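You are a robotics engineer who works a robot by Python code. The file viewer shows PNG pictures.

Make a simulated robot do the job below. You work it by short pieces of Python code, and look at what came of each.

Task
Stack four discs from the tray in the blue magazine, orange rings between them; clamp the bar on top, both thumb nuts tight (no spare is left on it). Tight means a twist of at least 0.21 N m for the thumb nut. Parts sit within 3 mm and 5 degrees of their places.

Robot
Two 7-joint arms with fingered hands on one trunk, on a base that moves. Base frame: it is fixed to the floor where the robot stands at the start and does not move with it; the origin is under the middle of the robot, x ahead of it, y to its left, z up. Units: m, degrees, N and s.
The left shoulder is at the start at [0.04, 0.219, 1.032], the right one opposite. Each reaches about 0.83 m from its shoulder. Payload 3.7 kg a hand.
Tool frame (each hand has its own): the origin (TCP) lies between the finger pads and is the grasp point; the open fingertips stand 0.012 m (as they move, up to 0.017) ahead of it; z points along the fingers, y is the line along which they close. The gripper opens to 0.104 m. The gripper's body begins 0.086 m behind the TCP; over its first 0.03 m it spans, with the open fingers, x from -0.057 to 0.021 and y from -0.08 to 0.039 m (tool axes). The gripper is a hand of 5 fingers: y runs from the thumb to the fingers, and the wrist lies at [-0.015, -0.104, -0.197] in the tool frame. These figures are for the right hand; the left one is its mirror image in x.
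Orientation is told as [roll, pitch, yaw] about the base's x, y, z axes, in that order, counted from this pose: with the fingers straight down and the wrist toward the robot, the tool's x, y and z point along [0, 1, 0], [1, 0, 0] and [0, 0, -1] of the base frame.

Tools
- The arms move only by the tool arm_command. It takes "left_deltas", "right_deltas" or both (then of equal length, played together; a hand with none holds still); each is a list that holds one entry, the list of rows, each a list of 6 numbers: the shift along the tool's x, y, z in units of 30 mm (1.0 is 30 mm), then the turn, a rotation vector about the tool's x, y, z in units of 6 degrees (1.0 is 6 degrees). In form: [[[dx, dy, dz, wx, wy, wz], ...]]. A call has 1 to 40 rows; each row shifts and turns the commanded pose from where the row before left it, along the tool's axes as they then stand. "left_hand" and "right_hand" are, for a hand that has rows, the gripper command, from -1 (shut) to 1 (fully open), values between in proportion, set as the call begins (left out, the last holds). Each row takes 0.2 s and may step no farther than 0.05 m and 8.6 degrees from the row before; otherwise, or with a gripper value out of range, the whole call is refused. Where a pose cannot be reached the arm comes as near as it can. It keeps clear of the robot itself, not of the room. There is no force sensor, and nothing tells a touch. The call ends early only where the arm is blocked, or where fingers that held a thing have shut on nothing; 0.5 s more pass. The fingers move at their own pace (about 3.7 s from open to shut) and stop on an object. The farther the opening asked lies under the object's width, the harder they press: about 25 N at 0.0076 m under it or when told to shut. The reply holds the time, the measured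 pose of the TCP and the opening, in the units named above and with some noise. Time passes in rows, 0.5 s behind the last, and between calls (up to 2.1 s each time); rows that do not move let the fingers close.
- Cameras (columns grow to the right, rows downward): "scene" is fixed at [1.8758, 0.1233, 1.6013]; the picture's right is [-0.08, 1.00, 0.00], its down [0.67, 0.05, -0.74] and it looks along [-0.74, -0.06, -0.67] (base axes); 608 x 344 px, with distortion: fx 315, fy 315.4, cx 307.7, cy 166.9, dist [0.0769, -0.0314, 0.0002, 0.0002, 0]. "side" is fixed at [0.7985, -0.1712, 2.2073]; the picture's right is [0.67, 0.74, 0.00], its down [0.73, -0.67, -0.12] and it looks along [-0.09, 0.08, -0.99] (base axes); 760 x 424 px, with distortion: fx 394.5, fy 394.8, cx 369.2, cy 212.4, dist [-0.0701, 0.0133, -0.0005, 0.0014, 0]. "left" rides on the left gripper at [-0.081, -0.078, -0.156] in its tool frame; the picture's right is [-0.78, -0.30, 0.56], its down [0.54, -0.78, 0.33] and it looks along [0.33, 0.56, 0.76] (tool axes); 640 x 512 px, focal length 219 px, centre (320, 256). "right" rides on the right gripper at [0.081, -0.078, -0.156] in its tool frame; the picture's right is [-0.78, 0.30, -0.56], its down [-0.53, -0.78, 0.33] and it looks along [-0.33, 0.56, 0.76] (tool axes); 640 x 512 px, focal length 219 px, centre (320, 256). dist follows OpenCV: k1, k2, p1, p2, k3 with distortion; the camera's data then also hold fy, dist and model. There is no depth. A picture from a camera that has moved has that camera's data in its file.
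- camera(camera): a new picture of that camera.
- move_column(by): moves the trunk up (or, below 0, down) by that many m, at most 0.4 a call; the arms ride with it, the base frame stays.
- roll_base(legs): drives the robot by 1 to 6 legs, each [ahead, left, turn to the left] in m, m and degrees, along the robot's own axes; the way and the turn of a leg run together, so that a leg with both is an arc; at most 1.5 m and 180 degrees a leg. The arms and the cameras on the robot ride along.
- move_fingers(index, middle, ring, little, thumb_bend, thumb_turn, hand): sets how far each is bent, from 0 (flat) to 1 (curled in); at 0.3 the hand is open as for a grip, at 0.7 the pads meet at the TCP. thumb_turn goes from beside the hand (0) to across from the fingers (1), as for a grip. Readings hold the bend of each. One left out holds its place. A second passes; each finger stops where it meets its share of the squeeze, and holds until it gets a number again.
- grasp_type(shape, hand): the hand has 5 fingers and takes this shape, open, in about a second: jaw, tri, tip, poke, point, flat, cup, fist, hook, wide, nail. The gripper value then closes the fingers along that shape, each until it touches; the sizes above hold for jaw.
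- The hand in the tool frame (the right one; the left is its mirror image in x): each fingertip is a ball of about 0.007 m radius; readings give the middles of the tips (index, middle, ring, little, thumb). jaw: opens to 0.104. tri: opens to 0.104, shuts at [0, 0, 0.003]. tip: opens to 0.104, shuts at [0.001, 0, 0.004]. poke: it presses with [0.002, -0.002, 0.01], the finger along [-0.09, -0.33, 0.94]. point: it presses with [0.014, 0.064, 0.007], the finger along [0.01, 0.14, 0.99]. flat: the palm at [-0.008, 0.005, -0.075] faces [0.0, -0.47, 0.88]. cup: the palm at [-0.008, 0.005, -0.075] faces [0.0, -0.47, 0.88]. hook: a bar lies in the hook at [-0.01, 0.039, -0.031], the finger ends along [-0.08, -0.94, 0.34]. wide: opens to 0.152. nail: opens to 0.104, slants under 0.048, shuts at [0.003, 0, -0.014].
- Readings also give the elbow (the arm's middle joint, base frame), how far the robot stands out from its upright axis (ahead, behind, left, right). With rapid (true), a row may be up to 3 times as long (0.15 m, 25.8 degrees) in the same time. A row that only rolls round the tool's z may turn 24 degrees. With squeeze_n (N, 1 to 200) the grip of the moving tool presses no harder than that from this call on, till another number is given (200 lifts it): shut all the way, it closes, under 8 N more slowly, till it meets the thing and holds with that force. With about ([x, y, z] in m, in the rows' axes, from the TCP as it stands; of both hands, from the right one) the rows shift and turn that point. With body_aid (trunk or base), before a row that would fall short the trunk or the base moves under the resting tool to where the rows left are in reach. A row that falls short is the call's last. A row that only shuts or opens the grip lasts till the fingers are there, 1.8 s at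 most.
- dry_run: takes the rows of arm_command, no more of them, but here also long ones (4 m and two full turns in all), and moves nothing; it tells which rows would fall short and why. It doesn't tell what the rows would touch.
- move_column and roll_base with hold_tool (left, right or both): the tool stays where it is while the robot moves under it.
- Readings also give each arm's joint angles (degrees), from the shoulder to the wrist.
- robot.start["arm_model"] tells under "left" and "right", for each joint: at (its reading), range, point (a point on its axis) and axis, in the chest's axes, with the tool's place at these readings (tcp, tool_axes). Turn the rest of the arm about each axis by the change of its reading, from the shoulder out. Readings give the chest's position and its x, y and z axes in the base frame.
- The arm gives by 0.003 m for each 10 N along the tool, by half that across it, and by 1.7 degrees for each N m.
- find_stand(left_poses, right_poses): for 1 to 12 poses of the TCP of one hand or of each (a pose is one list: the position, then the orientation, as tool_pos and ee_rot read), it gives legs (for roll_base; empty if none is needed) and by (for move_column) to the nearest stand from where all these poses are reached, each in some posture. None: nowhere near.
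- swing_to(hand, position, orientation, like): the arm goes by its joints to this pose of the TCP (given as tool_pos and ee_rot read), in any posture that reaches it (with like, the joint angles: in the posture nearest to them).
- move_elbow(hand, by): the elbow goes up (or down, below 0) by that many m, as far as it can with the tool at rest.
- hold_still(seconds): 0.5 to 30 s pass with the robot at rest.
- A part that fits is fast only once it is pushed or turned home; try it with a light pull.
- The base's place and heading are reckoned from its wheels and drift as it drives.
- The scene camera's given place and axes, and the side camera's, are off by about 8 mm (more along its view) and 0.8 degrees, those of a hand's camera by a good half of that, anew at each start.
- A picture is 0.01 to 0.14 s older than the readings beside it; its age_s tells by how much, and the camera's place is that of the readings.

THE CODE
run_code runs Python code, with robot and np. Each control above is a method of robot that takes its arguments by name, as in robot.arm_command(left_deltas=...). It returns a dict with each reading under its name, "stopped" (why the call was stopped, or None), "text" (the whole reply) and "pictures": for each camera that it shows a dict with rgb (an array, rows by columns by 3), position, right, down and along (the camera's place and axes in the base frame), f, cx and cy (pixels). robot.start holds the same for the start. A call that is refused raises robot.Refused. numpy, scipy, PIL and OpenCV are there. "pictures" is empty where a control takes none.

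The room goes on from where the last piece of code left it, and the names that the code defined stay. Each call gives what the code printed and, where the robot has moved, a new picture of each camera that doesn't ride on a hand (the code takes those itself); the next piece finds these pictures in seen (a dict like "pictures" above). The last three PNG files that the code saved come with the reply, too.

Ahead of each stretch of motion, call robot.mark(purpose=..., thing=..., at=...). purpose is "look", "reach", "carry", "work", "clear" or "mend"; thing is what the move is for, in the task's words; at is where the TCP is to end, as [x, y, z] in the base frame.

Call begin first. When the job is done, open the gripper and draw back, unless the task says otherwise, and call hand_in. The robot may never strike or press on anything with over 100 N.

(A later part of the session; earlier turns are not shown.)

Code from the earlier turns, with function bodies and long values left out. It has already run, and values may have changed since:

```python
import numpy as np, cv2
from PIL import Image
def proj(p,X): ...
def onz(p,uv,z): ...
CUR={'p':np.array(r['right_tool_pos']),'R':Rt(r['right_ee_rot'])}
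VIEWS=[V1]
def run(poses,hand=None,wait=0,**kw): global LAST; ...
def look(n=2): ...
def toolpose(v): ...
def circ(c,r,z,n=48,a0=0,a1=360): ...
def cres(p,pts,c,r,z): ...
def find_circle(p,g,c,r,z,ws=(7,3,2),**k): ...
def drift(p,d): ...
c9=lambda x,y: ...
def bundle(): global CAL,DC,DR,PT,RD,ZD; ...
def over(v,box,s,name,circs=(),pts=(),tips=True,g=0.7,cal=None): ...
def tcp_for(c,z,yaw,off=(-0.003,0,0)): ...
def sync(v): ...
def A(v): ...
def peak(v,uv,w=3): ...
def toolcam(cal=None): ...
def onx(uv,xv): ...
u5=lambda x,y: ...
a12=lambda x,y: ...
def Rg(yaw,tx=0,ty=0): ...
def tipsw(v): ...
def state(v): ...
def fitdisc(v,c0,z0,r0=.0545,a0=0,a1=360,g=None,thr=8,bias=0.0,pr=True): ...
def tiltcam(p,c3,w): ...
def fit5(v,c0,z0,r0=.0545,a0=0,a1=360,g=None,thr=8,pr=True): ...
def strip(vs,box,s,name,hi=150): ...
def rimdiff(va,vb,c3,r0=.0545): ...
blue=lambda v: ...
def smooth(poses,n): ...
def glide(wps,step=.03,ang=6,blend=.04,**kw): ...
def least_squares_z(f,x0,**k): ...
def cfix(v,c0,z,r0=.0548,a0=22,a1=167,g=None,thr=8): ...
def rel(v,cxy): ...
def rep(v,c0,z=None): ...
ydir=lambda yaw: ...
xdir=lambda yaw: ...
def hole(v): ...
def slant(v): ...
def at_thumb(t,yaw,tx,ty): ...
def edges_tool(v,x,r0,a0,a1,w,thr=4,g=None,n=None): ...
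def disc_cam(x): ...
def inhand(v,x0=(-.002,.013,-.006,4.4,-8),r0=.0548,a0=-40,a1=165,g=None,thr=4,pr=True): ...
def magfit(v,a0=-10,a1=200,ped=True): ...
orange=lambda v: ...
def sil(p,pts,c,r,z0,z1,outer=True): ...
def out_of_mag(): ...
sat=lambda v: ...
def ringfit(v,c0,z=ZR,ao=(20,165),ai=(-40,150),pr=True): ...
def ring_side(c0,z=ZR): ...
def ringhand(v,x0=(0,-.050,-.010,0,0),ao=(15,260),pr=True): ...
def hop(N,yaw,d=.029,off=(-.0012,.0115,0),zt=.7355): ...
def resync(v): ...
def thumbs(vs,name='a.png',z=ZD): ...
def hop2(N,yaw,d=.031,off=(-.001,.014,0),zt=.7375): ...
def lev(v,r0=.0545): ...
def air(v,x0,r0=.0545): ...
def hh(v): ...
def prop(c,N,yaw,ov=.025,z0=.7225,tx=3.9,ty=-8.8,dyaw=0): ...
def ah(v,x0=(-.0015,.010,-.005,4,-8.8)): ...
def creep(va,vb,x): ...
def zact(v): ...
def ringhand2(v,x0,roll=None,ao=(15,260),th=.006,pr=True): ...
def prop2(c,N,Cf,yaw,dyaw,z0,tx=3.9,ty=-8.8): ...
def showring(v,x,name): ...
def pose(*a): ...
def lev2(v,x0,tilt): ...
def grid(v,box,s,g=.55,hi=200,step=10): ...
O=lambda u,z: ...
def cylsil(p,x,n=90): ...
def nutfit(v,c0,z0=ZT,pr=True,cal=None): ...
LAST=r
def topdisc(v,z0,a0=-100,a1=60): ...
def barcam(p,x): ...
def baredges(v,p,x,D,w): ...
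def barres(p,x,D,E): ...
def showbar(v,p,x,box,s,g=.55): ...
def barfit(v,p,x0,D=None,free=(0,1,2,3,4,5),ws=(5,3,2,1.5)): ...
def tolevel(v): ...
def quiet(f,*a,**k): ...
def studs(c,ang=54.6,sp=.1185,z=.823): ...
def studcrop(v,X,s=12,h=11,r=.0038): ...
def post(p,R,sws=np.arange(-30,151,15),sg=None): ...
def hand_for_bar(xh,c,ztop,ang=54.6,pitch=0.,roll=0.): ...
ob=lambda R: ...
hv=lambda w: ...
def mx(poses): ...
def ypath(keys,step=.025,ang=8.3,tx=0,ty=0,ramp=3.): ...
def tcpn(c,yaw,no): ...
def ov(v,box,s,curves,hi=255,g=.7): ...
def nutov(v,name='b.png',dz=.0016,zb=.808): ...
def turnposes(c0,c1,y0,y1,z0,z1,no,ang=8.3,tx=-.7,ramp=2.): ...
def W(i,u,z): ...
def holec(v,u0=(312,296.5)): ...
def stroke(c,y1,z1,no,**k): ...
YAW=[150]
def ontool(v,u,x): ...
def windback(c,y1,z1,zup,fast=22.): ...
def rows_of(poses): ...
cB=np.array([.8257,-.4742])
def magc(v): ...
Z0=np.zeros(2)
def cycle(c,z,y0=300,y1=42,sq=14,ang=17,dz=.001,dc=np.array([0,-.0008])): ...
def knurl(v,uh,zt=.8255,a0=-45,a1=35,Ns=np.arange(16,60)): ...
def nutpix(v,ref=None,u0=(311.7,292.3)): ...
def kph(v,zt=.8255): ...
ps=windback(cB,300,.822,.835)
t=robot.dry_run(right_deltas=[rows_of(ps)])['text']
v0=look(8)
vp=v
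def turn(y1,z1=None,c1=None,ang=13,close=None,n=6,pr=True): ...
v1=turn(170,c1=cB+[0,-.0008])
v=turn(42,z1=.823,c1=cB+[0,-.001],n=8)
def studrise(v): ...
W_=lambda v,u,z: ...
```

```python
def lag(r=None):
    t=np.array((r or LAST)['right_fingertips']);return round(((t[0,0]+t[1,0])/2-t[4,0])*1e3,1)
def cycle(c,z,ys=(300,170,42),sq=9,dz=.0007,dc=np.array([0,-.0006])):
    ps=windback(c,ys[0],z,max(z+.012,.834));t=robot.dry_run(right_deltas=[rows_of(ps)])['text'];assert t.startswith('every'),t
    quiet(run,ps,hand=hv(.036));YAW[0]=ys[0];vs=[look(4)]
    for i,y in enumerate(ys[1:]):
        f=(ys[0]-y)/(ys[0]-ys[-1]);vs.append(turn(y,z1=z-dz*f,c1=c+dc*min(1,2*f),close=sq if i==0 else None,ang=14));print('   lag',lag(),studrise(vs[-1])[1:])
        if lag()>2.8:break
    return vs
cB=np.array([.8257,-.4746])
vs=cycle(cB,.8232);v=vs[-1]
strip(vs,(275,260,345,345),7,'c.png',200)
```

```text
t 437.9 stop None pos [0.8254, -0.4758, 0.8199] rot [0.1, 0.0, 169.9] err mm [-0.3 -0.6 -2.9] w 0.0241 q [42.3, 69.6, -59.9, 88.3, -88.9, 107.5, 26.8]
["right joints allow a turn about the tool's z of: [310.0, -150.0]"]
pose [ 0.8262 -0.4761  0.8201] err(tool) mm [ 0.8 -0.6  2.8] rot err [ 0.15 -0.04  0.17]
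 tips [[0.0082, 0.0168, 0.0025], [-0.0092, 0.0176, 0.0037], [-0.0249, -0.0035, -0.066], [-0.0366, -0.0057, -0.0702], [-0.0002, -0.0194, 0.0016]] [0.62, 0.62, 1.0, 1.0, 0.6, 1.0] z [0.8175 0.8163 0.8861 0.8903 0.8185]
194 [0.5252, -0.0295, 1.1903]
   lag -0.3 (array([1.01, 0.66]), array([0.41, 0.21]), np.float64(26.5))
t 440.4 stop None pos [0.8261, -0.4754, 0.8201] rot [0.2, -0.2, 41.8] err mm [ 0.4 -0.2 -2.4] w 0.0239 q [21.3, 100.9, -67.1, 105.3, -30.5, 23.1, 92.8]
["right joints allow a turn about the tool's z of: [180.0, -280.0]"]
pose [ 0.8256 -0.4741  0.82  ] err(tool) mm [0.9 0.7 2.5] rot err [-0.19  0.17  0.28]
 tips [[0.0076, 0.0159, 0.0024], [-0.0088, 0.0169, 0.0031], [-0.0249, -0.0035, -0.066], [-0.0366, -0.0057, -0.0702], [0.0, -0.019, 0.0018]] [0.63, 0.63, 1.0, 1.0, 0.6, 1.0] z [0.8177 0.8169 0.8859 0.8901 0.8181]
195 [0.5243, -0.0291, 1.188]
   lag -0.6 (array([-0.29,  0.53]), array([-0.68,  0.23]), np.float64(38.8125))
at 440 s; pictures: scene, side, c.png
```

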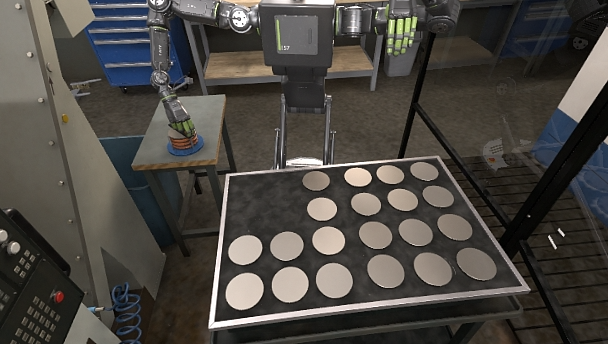

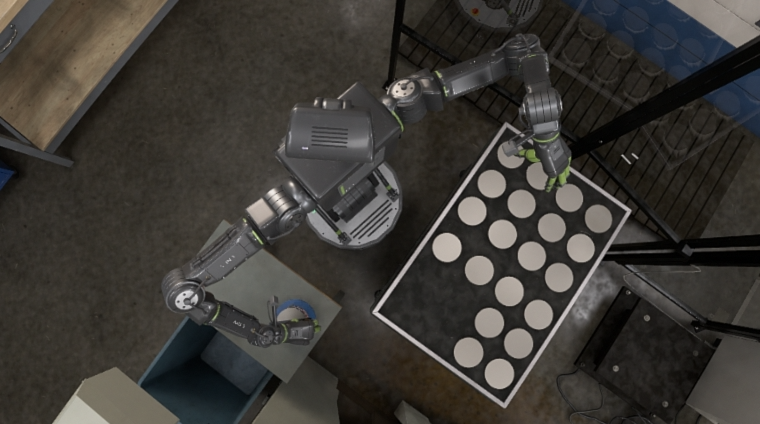

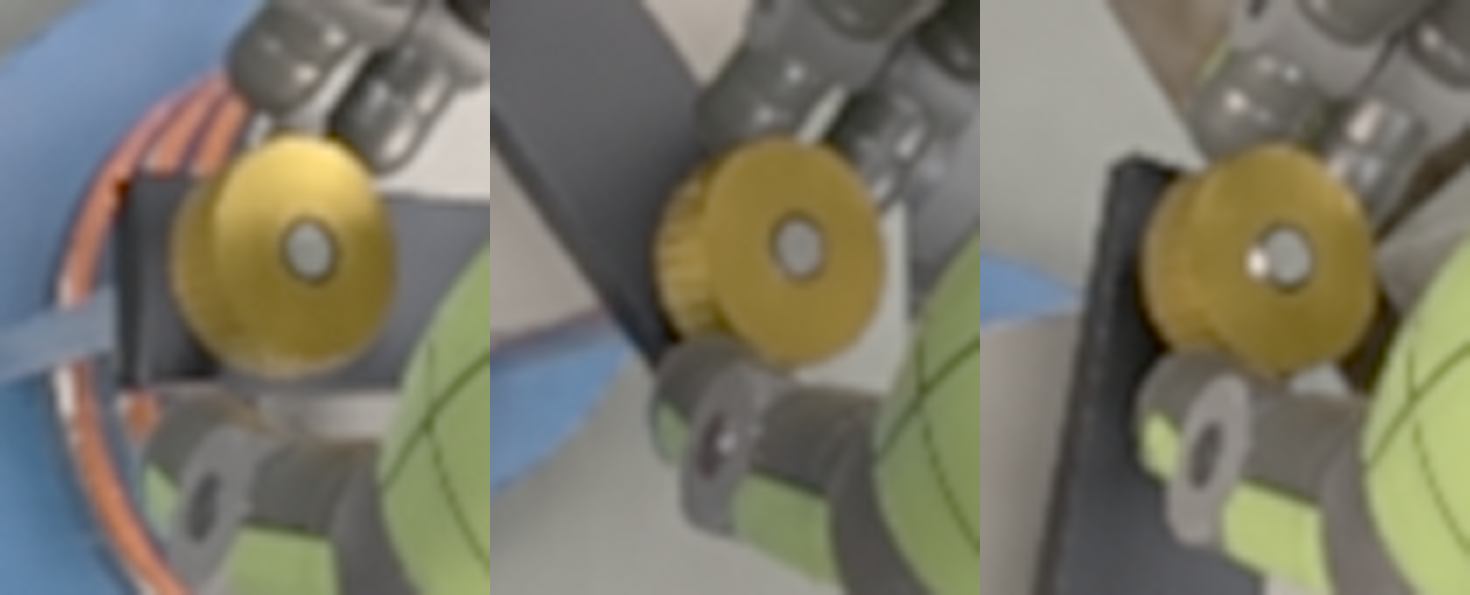

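```python
vs=cycle(cB,.8232,dz=.0005);v=vs[-1]
strip(vs,(275,260,345,345),7,'c.png',200)
```

```text
t 448.3 stop None pos [0.8259, -0.4758, 0.8212] rot [0.1, -0.2, 170.1] err mm [ 0.2 -0.6 -1.7] w 0.0217 q [41.7, 69.2, -59.1, 88.0, -89.3, 108.0, 26.5]
["right joints allow a turn about the tool's z of: [310.0, -150.0]"]
pose [ 0.8253 -0.4762  0.8207] err(tool) mm [1.  0.3 2.2] rot err [-0.14 -0.08 -0.13]
 tips [[0.0087, 0.0172, 0.0025], [-0.0086, 0.0176, 0.004], [-0.0254, -0.005, -0.0659], [-0.0372, -0.0042, -0.0718], [0.0007, -0.019, 0.0033]] [0.62, 0.63, 1.0, 1.0, 0.62, 1.0] z [0.8182 0.8168 0.8866 0.8926 0.8174]
197 [0.5251, -0.0279, 1.1906]
   lag -0.7 (array([0.77, 0.58]), array([0.31, 0.39]), np.float64(33.1875))
t 451.9 stop None pos [0.826, -0.4762, 0.8217] rot [0.1, -0.1, 42.1] err mm [ 0.3 -1.  -1. ] w 0.0208 q [19.3, 101.0, -65.2, 105.1, -29.8, 23.3, 92.0]
["right joints allow a turn about the tool's z of: [180.0, -280.0]"]
pose [ 0.8258 -0.4766  0.821 ] err(tool) mm [-1.1 -0.8  1.7] rot err [-0.1   0.12 -0.19]
 tips [[0.0074, 0.0175, 0.0038], [-0.0089, 0.0168, 0.0028], [-0.0254, -0.005, -0.0659], [-0.0372, -0.0042, -0.0718], [0.001, -0.0197, 0.003]] [0.63, 0.63, 1.0, 1.0, 0.61, 1.0] z [0.8172 0.8182 0.8868 0.8927 0.8179]
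198 [0.524, -0.0298, 1.1875]
   lag -1.7 (array([-0.87,  0.56]), array([-1.18,  0.26]), np.float64(29.5))
at 452 s; pictures: scene, side, c.png
```

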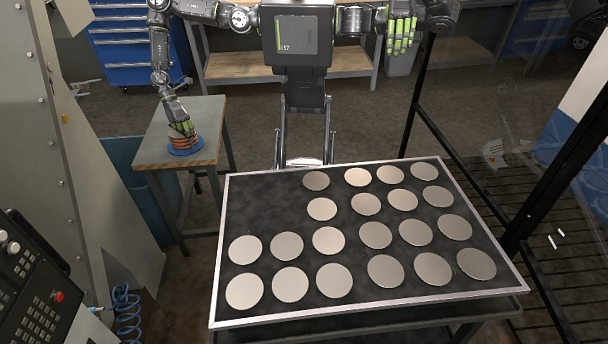

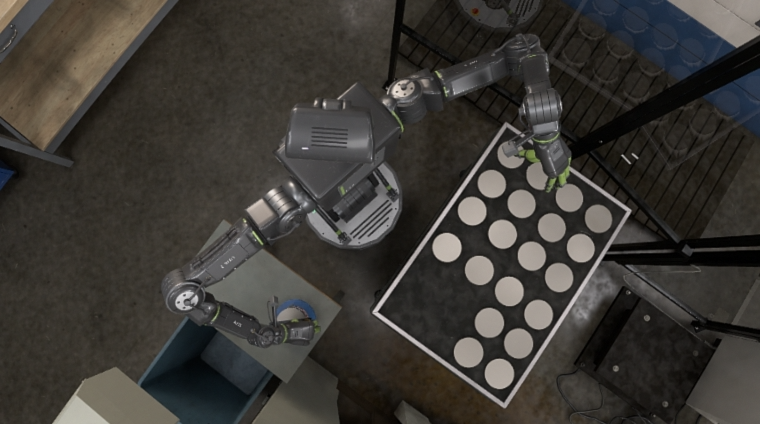

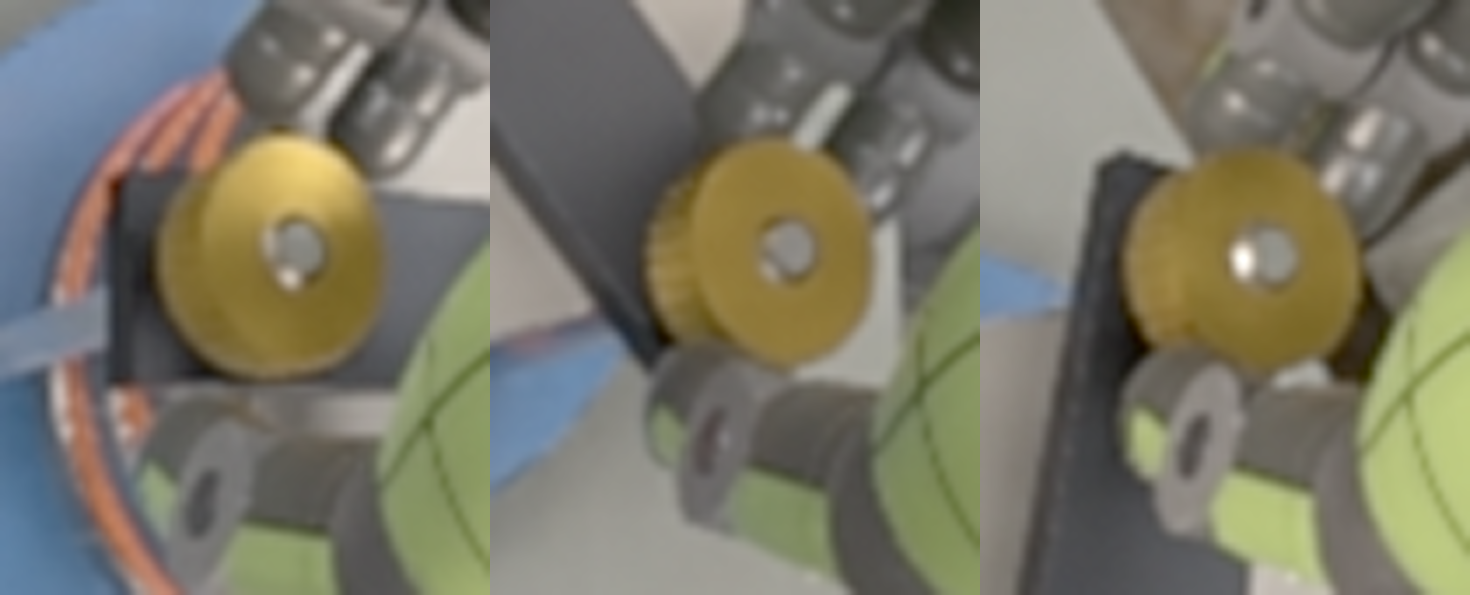

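```python
vs=cycle(cB,.8224,ys=(300,215,130,42),dz=.0005);v=vs[-1]
strip(vs,(280,260,345,345),6,'c.png',200)
```

```text
t 459.7 stop None pos [0.8259, -0.4759, 0.8215] rot [-0.1, 0.1, -145.0] err mm [ 0.2 -0.9 -0.7] w 0.0198 q [44.5, 69.9, -66.8, 103.4, -110.6, 111.0, -2.1]
["right joints allow a turn about the tool's z of: [350.0, -100.0]"]
pose [ 0.8256 -0.4757  0.8223] err(tool) mm [ 0.6  0.5 -0.1] rot err [ 0.05 -0.28  0.02]
 tips [[0.009, 0.017, 0.0043], [-0.0087, 0.0169, 0.0041], [-0.0247, -0.0047, -0.0648], [-0.0369, -0.006, -0.0701], [0.0008, -0.0193, 0.0035]] [0.62, 0.62, 1.0, 1.0, 0.63, 1.0] z [0.818  0.8182 0.8872 0.8926 0.8188]
200 [0.5256, -0.0286, 1.19]
   lag -0.7 (array([1.08, 1.11]), array([-2.06,  1.01]), np.float64(27.875))
t 461.8 stop None pos [0.8261, -0.4756, 0.8207] rot [0.2, -0.2, 130.3] err mm [ 0.4 -0.4 -1.4] w 0.0202 q [35.2, 75.1, -54.1, 83.0, -71.0, 94.1, 51.0]
["right joints allow a turn about the tool's z of: [270.0, -190.0]"]
pose [ 0.8256 -0.4754  0.8225] err(tool) mm [ 0.2 -0.1 -0.4] rot err [-0.08  0.04 -0.46]
 tips [[0.009, 0.017, 0.0043], [-0.0087, 0.0169, 0.0041], [-0.025, -0.0042, -0.0666], [-0.0371, -0.0057, -0.0695], [-0.0029, -0.0176, 0.0032]] [0.63, 0.63, 1.0, 1.0, 0.62, 1.0] z [0.8182 0.8184 0.889  0.8919 0.8192]
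201 [0.5253, -0.0288, 1.19]
   lag 3.0 (array([0.49, 0.47]), array([0.04, 0.21]), np.float64(44.25))
at 462 s; pictures: scene, side, c.png
```

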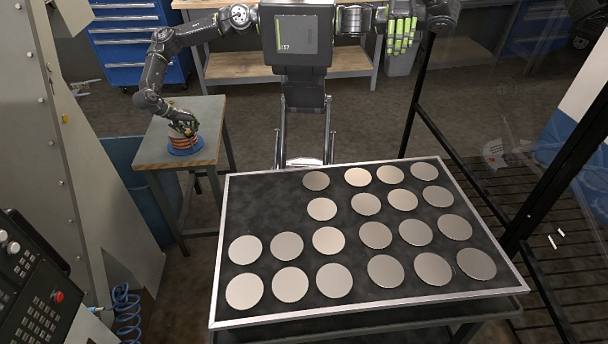

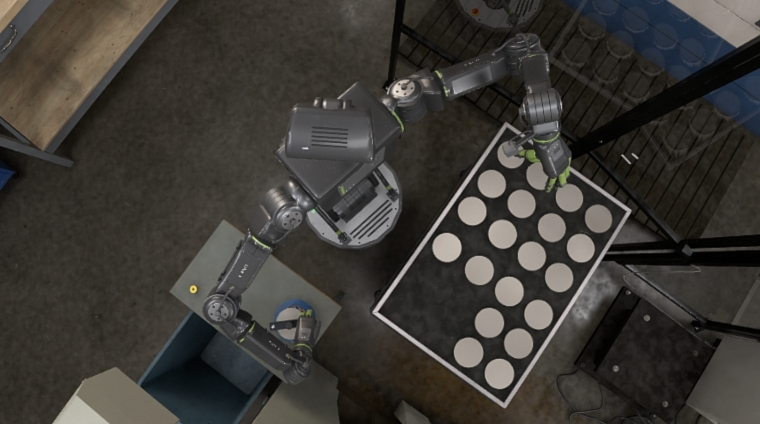

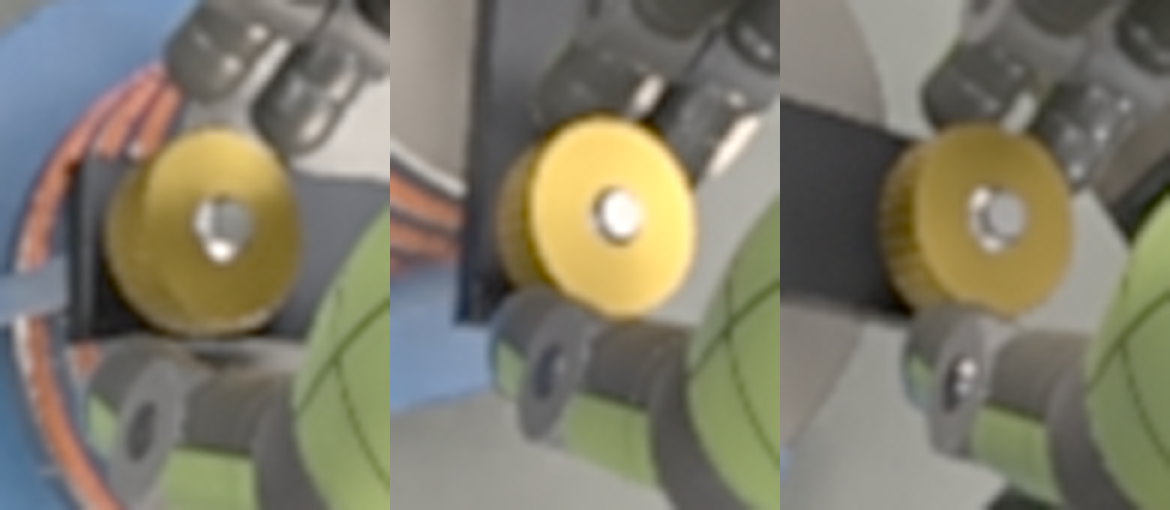

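```python
v=look(10);T=[v];kph(v,.8215)
def tight(dy,sq=None,n=10,dz=0,dc=(0,0)):
    c=CUR['p'][:2].copy();z=CUR['p'][2];ps=turnposes(c,c+dc,YAW[0],YAW[0]-dy,z,z+dz,Z0,ang=4,tx=0);kw={}
    if sq: ps=[(CUR['p'].copy(),CUR['R'].copy())]+ps;kw=dict(hand=-1,squeeze_n=sq)
    run(ps,**kw);YAW[0]-=dy;b=look(n);state(b);print(len(VIEWS)-1,'lag',lag());kph(b,.8215);T.append(b);return b
v=tight(5,sq=16,dz=-.0005)
strip(T,(280,260,345,345),9,'c.png',170)
```

```text
hole [315.325 295.175] knurl amp 1.97 phase -55
t 462.8 stop None pos [0.8278, -0.4746, 0.8215] rot [-0.1, -0.3, 125.6] err mm [ 2.1  0.6 -0.1] w 0.019 q [34.1, 76.1, -53.7, 82.9, -68.5, 91.3, 53.4]
["right joints allow a turn about the tool's z of: [260.0, -190.0]"]
pose [ 0.8262 -0.4745  0.8218] err(tool) mm [-0.8  0.3 -0.2] rot err [-0.19 -0.28 -0.63]
 tips [[0.009, 0.017, 0.0043], [-0.0086, 0.0152, 0.0035], [-0.025, -0.0042, -0.0666], [-0.0371, -0.0057, -0.0695], [-0.0025, -0.0184, 0.0034]] [0.62, 0.65, 1.0, 1.0, 0.62, 1.0] z [0.8175 0.8184 0.8885 0.8914 0.8183]
203 lag 2.7
hole [313.575 293.675] knurl amp 1.22 phase 34
at 463 s; pictures: scene, side, c.png
```

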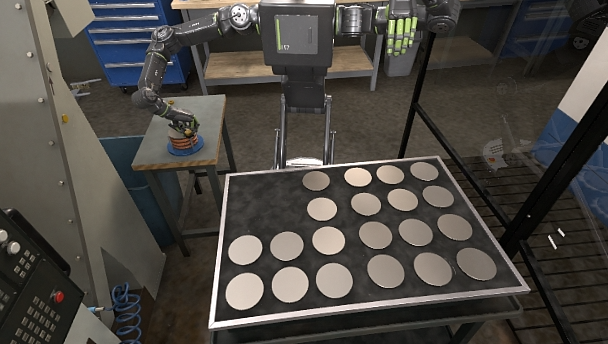

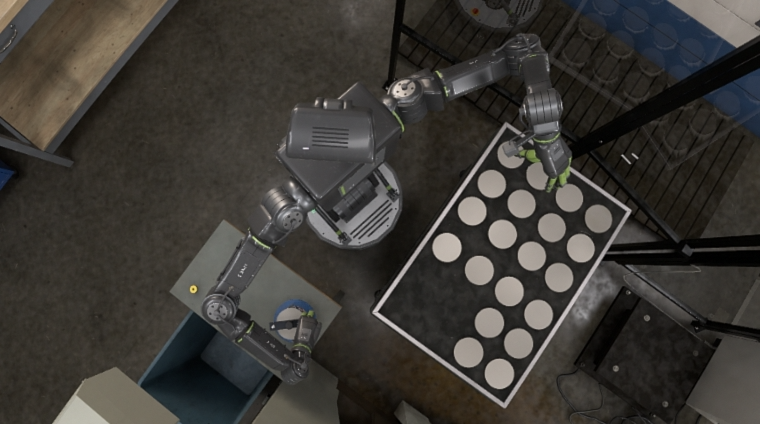

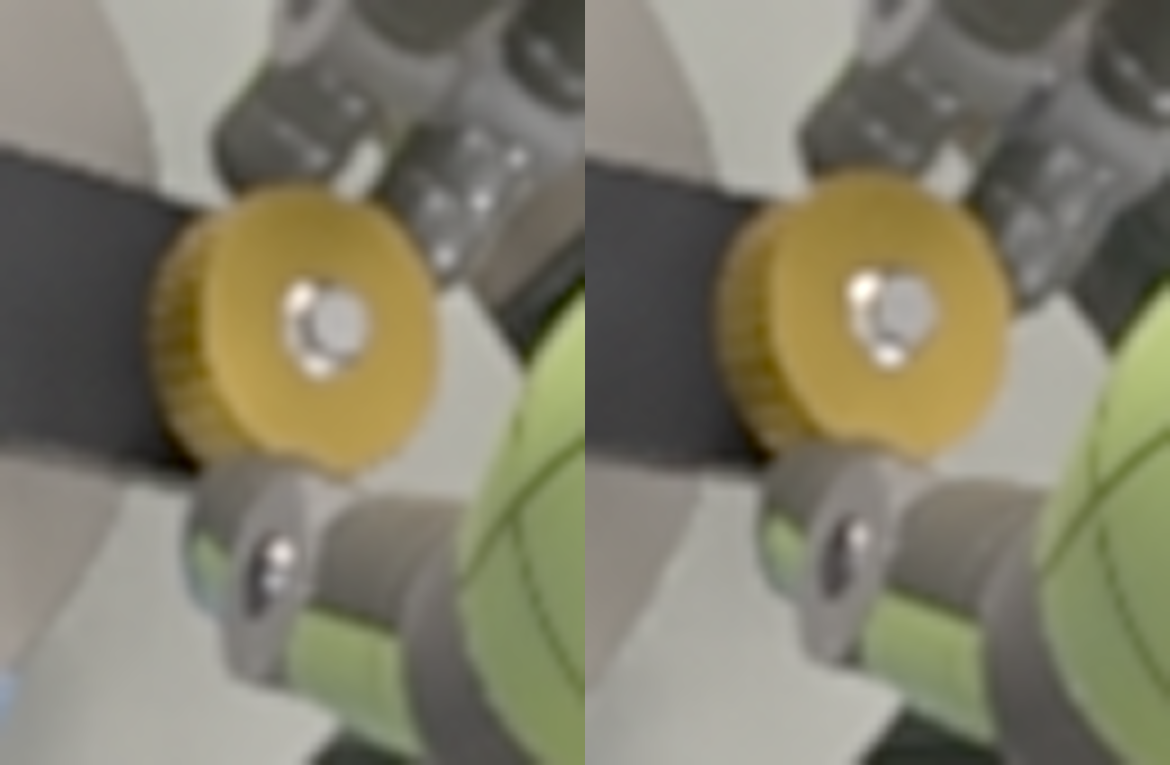

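```python
v=tight(6,dc=.0015*xdir(YAW[0])[:2])
v=tight(6)
strip(T[-3:],(280,260,345,345),8,'c.png',170)
```

```text
t 464.0 stop None pos [0.8275, -0.475, 0.8217] rot [-0.3, -0.2, 119.4] err mm [3.  1.1 0.1] w 0.0182 q [32.3, 78.0, -53.3, 83.4, -65.4, 87.5, 56.6]
["right joints allow a turn about the tool's z of: [260.0, -200.0]"]
pose [ 0.8265 -0.4748  0.8217] err(tool) mm [-2.4  0.1 -0.1] rot err [-0.13 -0.35 -0.34]
 tips [[0.009, 0.017, 0.0043], [-0.0086, 0.0152, 0.0035], [-0.025, -0.0042, -0.0666], [-0.0371, -0.0057, -0.0695], [-0.0031, -0.0178, 0.0036]] [0.63, 0.65, 1.0, 1.0, 0.63, 1.0] z [0.8174 0.8183 0.8884 0.8914 0.8181]
204 lag 3.3
hole [313.825 293.925] knurl amp 0.98 phase -41
t 464.8 stop None pos [0.8274, -0.475, 0.8219] rot [-0.5, 0.2, 113.7] err mm [2.9 1.1 0.3] w 0.0178 q [30.7, 79.9, -53.2, 84.5, -62.7, 83.3, 59.7]
["right joints allow a turn about the tool's z of: [250.0, -200.0]"]
pose [ 0.8259 -0.4749  0.8228] err(tool) mm [-1.8  0.5 -1.3] rot err [ 0.11 -0.49 -0.7 ]
 tips [[0.0086, 0.0162, 0.0044], [-0.0086, 0.0152, 0.0035], [-0.025, -0.0042, -0.0666], [-0.0371, -0.0057, -0.0695], [-0.0026, -0.0183, 0.0031]] [0.63, 0.64, 1.0, 1.0, 0.63, 1.0] z [0.8183 0.8194 0.8897 0.8927 0.8198]
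205 lag 2.6
hole [313.575 293.925] knurl amp 0.8 phase 112
at 465 s; pictures: scene, side, c.png
```

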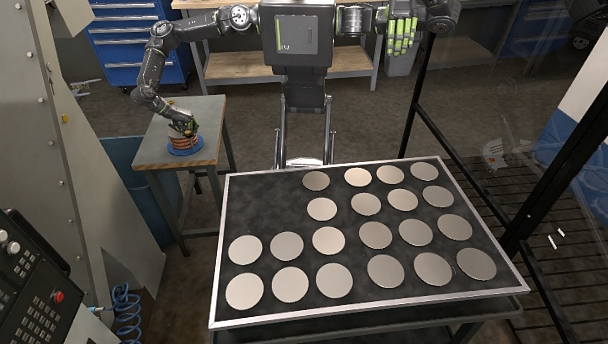

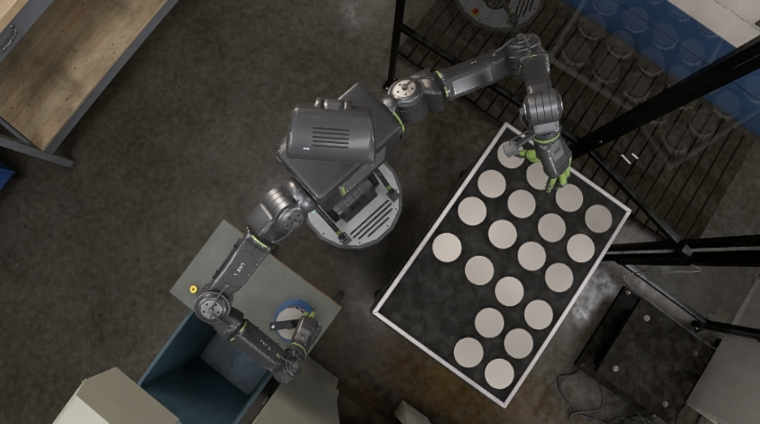

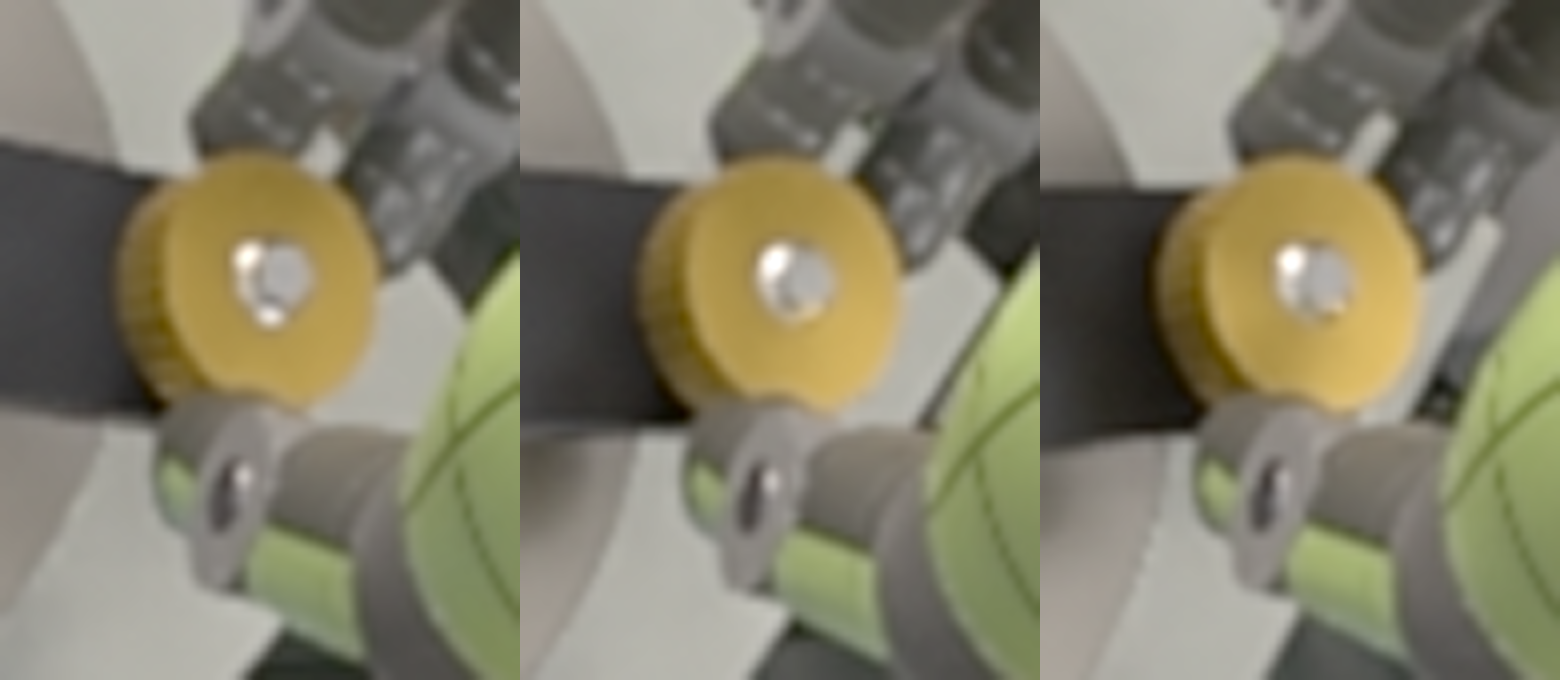

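```python
def tight(dy,sq=None,n=10,dz=0,dc=(0,0),ang=7):
    c=CUR['p'][:2].copy();z=CUR['p'][2];ps=turnposes(c,c+dc,YAW[0],YAW[0]-dy,z,z+dz,Z0,ang=ang,tx=0);kw={}
    if sq: ps=[(CUR['p'].copy(),CUR['R'].copy())]+ps;kw=dict(hand=-1,squeeze_n=sq)
    run(ps,**kw);YAW[0]-=dy;b=look(n);state(b);print(len(VIEWS)-1,'yaw',YAW[0],'lag',lag());kph(b,.8215);T.append(b);return b
v=tight(16.9,dz=-.0005)
strip(T[-2:],(280,260,345,345),9,'c.png',170)
```

```text
t 466.1 stop None pos [0.821, -0.4756, 0.8208] rot [0.5, -0.5, 96.4] err mm [-3.5  0.5 -0.3] w 0.0178 q [25.8, 85.2, -54.1, 87.0, -53.6, 71.3, 68.2]
["right joints allow a turn about the tool's z of: [230.0, -220.0]"]
pose [ 0.8205 -0.4754  0.8215] err(tool) mm [ 3.8  1.1 -0.4] rot err [-0.57  0.23 -0.24]
 tips [[0.0086, 0.0127, 0.0034], [-0.0084, 0.0163, 0.0049], [-0.025, -0.0042, -0.0666], [-0.0371, -0.0057, -0.0695], [0.0117, -0.011, 0.0005]] [0.67, 0.63, 1.0, 1.0, 0.64, 0.96] z [0.8182 0.8167 0.8879 0.8907 0.8209]
206 yaw 96.1 lag -11.6
hole [320.95  296.175] knurl amp 0.93 phase -67
at 466 s; pictures: scene, side, c.png
```

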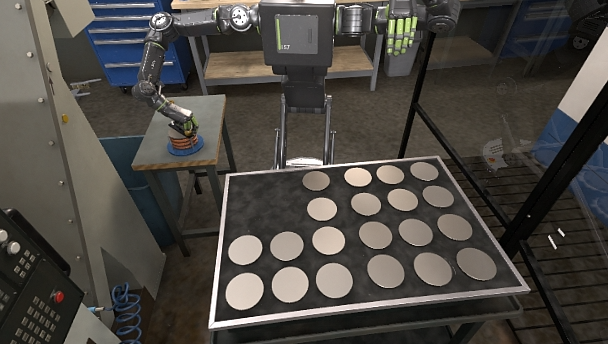

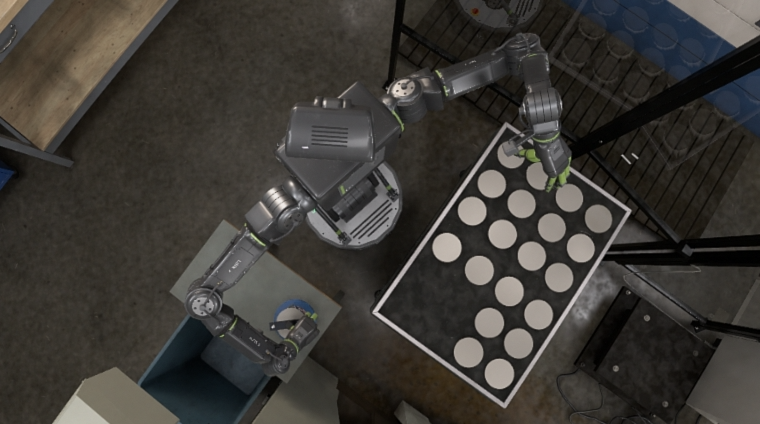

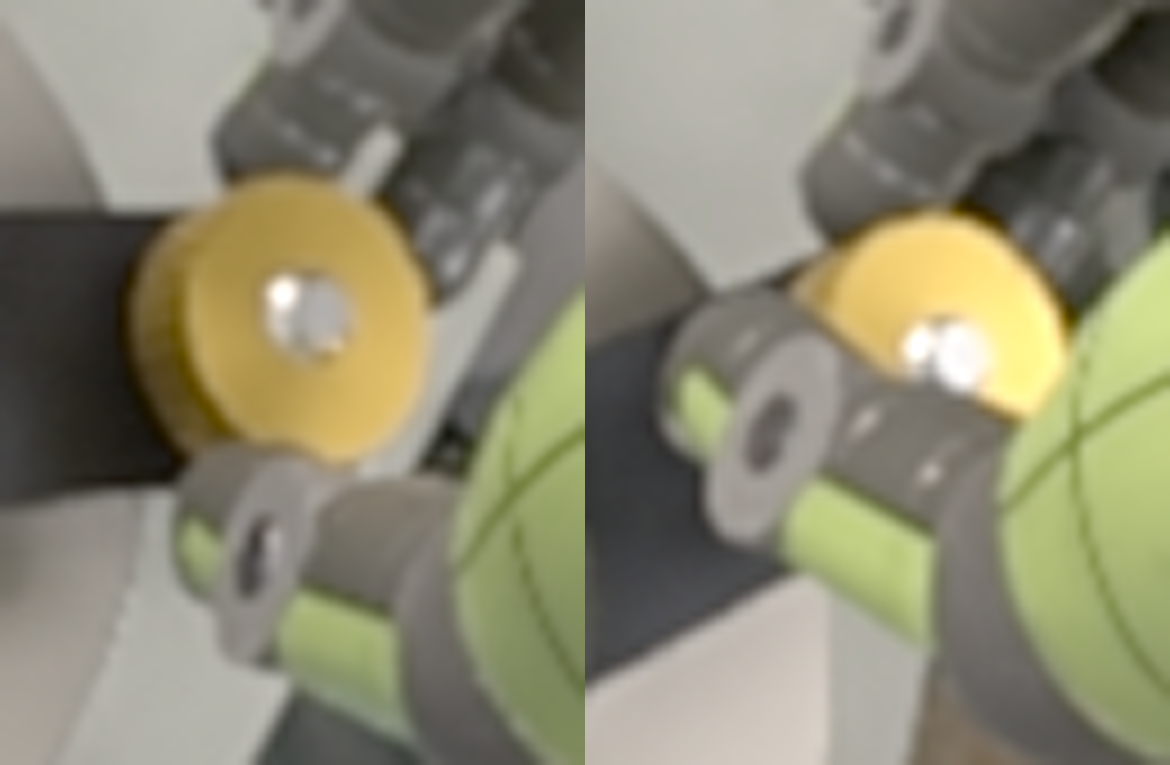

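```python
robot.mark(purpose="work",thing="thumb nut",at=[0.8257,-0.4752,0.821])
cB=np.array([.8257,-.4752])
ps=windback(cB,165,.8215,.829);t=robot.dry_run(right_deltas=[rows_of(ps)])['text'];assert t.startswith('every'),t
ps=[(CUR['p'].copy(),CUR['R'].copy())]+ps
run(ps,hand=hv(.037));YAW[0]=165
v=look(10);state(v);print(len(VIEWS)-1);kph(v,.8215);magfit(v,ped=False);T=[v]
Image.fromarray(grid(v,(270,260,345,345),11,hi=170,step=5)).save('c.png')
Image.fromarray(grid(v,(60,100,400,420),3,hi=200,step=20)).save('b.png')
```

```text
t 469.5 stop None pos [0.8274, -0.4739, 0.8214] rot [-0.4, 0.1, 165.0] err mm [ 1.7  1.3 -0.1] w 0.0383 q [39.7, 69.4, -56.0, 86.9, -87.3, 107.4, 29.6]
["right joints allow a turn about the tool's z of: [300.0, -150.0]"]
pose [ 0.8259 -0.474   0.823 ] err(tool) mm [-1.2  0.1 -1.5] rot err [-0.   -0.43 -0.01]
 tips [[0.0081, 0.0257, 0.0039], [-0.0091, 0.0261, 0.0045], [-0.0248, -0.0066, -0.0559], [-0.0357, -0.0074, -0.0616], [0.0001, -0.0273, 0.0036]] [0.56, 0.56, 0.95, 0.96, 0.56, 1.0] z [0.819  0.8186 0.8791 0.8849 0.8194]
207
hole [314.325 293.675] knurl amp 1.8 phase -145
mag [ 0.7894 -0.5219] 0.0795 56 0.17 rel [55.7 23. ]
at 470 s; pictures: scene, side, c.png, b.png
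```

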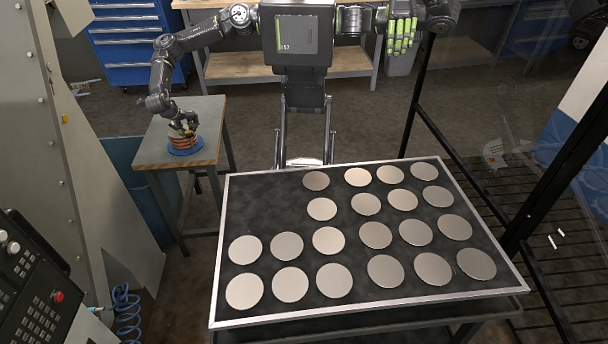

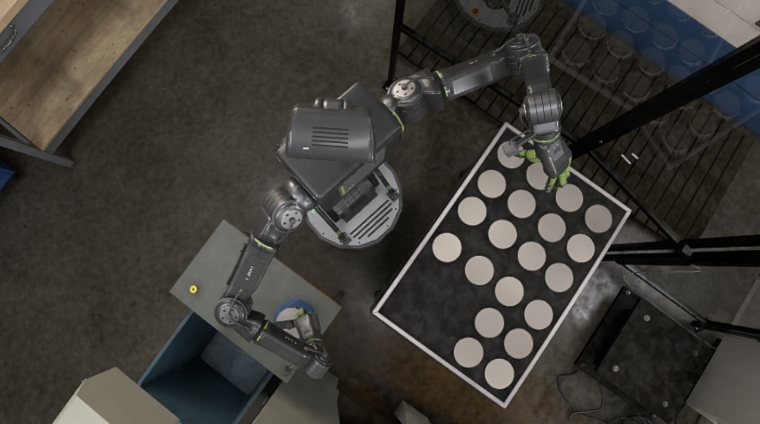

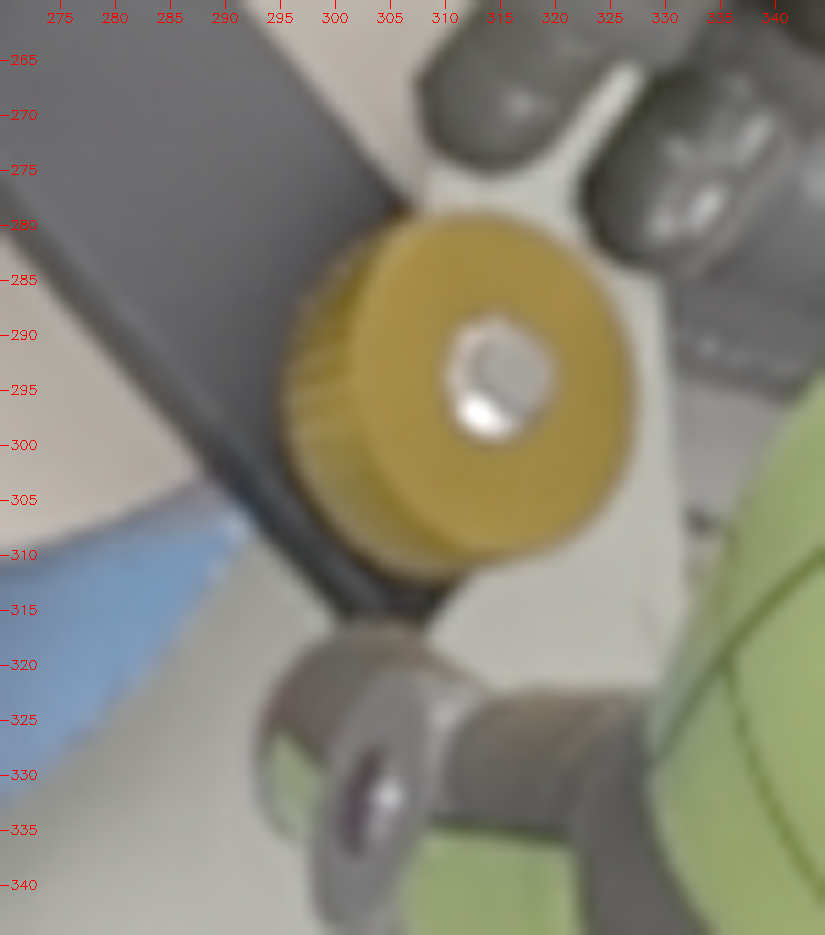

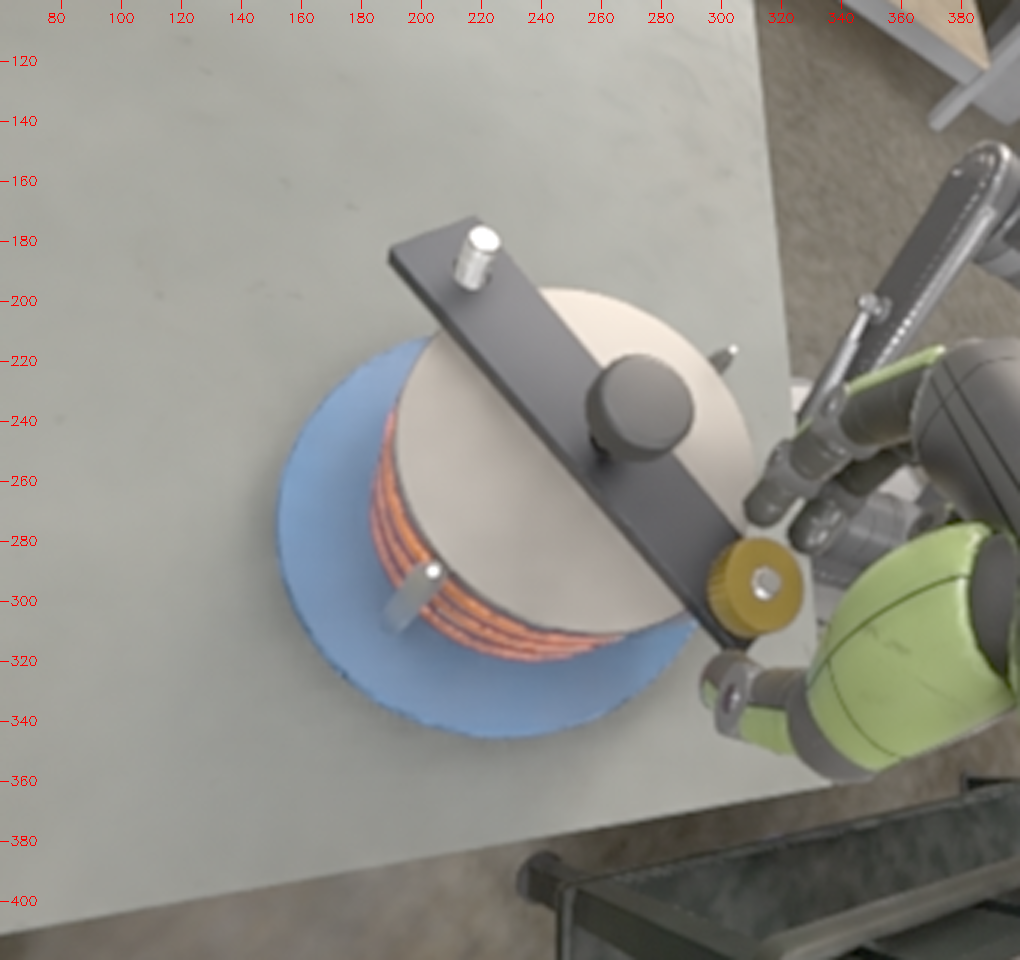

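```python
run([(CUR['p']+[0,-.0006,-.0012],CUR['R'])],hand=-1,wait=3,squeeze_n=14)
v=look(10);state(v);kph(v,.8215);T.append(v)
v=tight(3)
v=tight(3)
strip(T,(285,265,340,340),7,'c.png',170)
```

```text
t 470.8 stop None pos [0.826, -0.4747, 0.8196] rot [-0.3, 0.1, 164.8] err mm [ 0.3  1.1 -0.7] w 0.0219 q [39.6, 69.3, -56.1, 86.6, -87.4, 107.3, 29.5]
["right joints allow a turn about the tool's z of: [300.0, -150.0]"]
pose [ 0.827  -0.4749  0.8204] err(tool) mm [-1.2 -1.1 -0.1] rot err [ 0.06 -0.36  0.16]
 tips [[0.0093, 0.0183, 0.0039], [-0.0092, 0.0185, 0.003], [-0.0254, -0.007, -0.0577], [-0.0365, -0.0078, -0.0642], [-0.0003, -0.0187, 0.0027]] [0.62, 0.62, 0.96, 0.98, 0.62, 1.0] z [0.8165 0.8175 0.8783 0.8849 0.8178]
hole [315.7   293.925] knurl amp 2.16 phase 127
t 471.7 stop None pos [0.8255, -0.4752, 0.8198] rot [-0.2, -0.3, 162.2] err mm [-0.2  0.6 -0.5] w 0.0194 q [39.3, 69.4, -55.7, 85.8, -86.2, 107.0, 31.0]
["right joints allow a turn about the tool's z of: [300.0, -150.0]"]
pose [ 0.8264 -0.4766  0.822 ] err(tool) mm [ 0.5 -0.9 -1.7] rot err [-0.35 -0.25 -0.33]
 tips [[0.0091, 0.0171, 0.005], [-0.0087, 0.0177, 0.0046], [-0.025, -0.0059, -0.0639], [-0.037, -0.0057, -0.0695], [-0.0011, -0.0172, 0.0026]] [0.62, 0.63, 1.0, 1.0, 0.62, 1.0] z [0.8171 0.8176 0.886  0.8917 0.8193]
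209 yaw 162 lag 1.3
hole [316.2 294.3] knurl amp 2.48 phase 132
t 472.5 stop None pos [0.8258, -0.476, 0.8194] rot [-0.2, 0.0, 159.3] err mm [ 0.1 -0.2 -0.9] w 0.02 q [38.7, 70.0, -55.3, 85.6, -84.8, 105.7, 33.0]
["right joints allow a turn about the tool's z of: [300.0, -160.0]"]
pose [ 0.8244 -0.4752  0.8207] err(tool) mm [-0.2  1.4 -0.4] rot err [-0.03 -0.39 -0.21]
 tips [[0.0095, 0.016, 0.0048], [-0.0089, 0.0169, 0.0027], [-0.0244, -0.005, -0.0655], [-0.038, -0.0049, -0.0696], [-0.0011, -0.0172, 0.0026]] [0.63, 0.63, 1.0, 1.0, 0.62, 1.0] z [0.8158 0.8181 0.8864 0.8906 0.8181]
210 yaw 159 lag 1.4
hole [316.825 294.8  ] knurl amp 1.99 phase 144
at 472 s; pictures: scene, side, c.png
```

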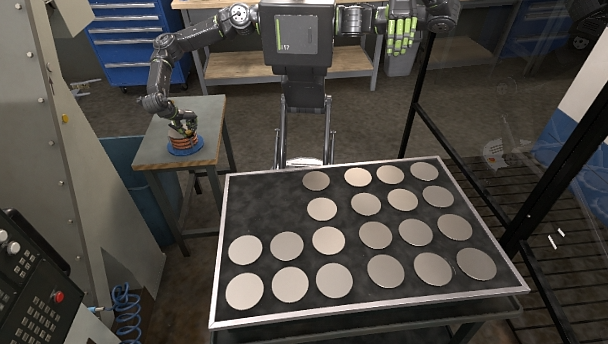

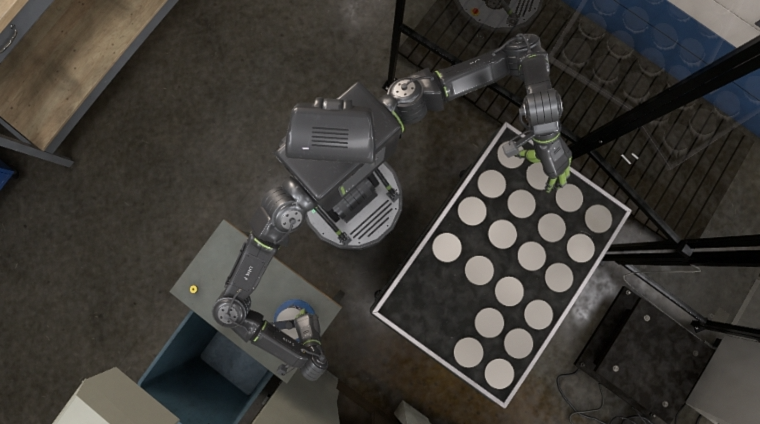

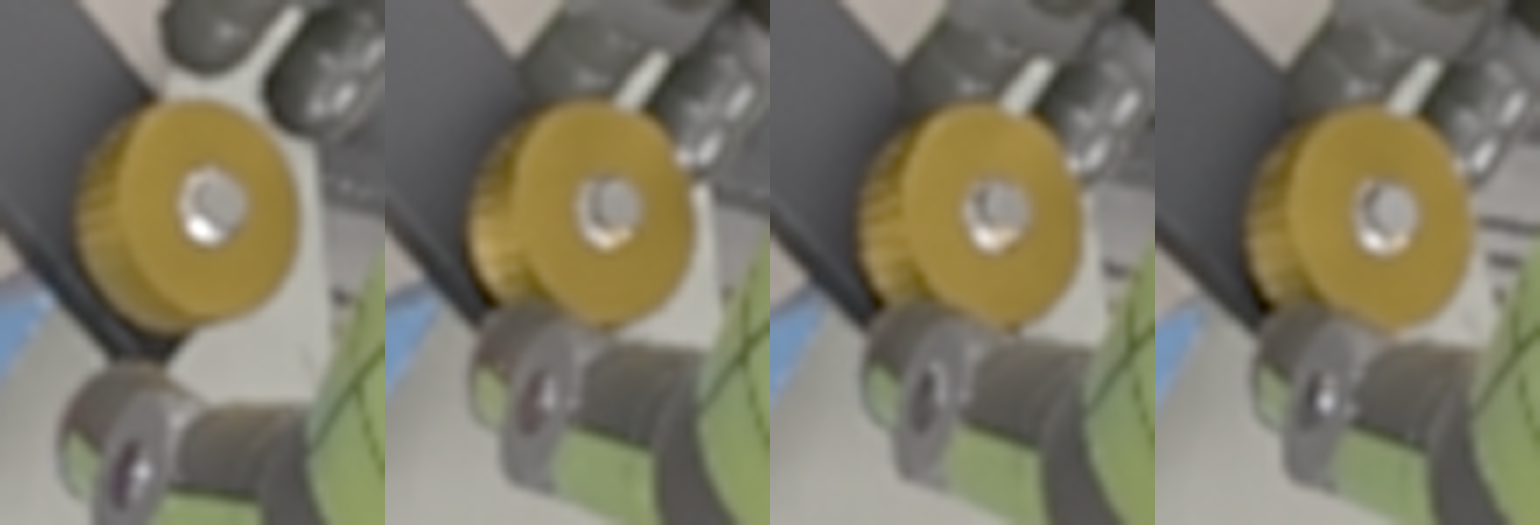

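```python
run([(CUR['p']-.0015*xdir(YAW[0]),CUR['R'])],hand=-1,wait=3,squeeze_n=22)
v=look(10);state(v);kph(v,.8215);T.append(v)
v=tight(3,dc=-.001*xdir(YAW[0])[:2])
strip(T[-3:],(285,265,340,340),9,'c.png',170)
Image.fromarray(grid(v,(0,0,640,512),2,hi=200,step=50)).save('b.png')
```

```text
t 473.3 stop None pos [0.8267, -0.4773, 0.8196] rot [-0.3, 0.0, 159.3] err mm [ 0.5 -2.9 -0.7] w 0.0175 q [38.8, 69.9, -55.3, 85.6, -84.8, 105.9, 33.1]
["right joints allow a turn about the tool's z of: [300.0, -160.0]"]
pose [ 0.8256 -0.4754  0.821 ] err(tool) mm [ 1.1  0.2 -0.7] rot err [-0.13 -0.3  -0.31]
 tips [[0.0107, 0.016, 0.0042], [-0.0077, 0.0171, 0.003], [-0.0244, -0.005, -0.0655], [-0.038, -0.0049, -0.0696], [-0.0004, -0.0166, 0.0027]] [0.62, 0.63, 1.0, 1.0, 0.62, 1.0] z [0.8168 0.8181 0.8866 0.8908 0.8183]
hole [315.825 294.05 ] knurl amp 1.98 phase 158
t 474.1 stop None pos [0.8268, -0.4775, 0.8196] rot [0.0, -0.2, 156.4] err mm [ 0.2 -4.  -0.7] w 0.0176 q [38.6, 70.0, -54.9, 84.9, -83.6, 105.4, 35.1]
["right joints allow a turn about the tool's z of: [290.0, -160.0]"]
pose [ 0.826  -0.4771  0.8214] err(tool) mm [ 3.5 -0.9 -1.1] rot err [-0.33 -0.03 -0.44]
 tips [[0.0107, 0.016, 0.0042], [-0.0077, 0.0171, 0.003], [-0.0244, -0.005, -0.0655], [-0.038, -0.0049, -0.0696], [-0.0014, -0.0174, 0.0034]] [0.62, 0.63, 1.0, 1.0, 0.62, 1.0] z [0.8173 0.8185 0.8869 0.891  0.8179]
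212 yaw 156 lag 2.9
hole [315.95  293.925] knurl amp 2.22 phase 148
at 474 s; pictures: scene, side, c.png, b.png
```

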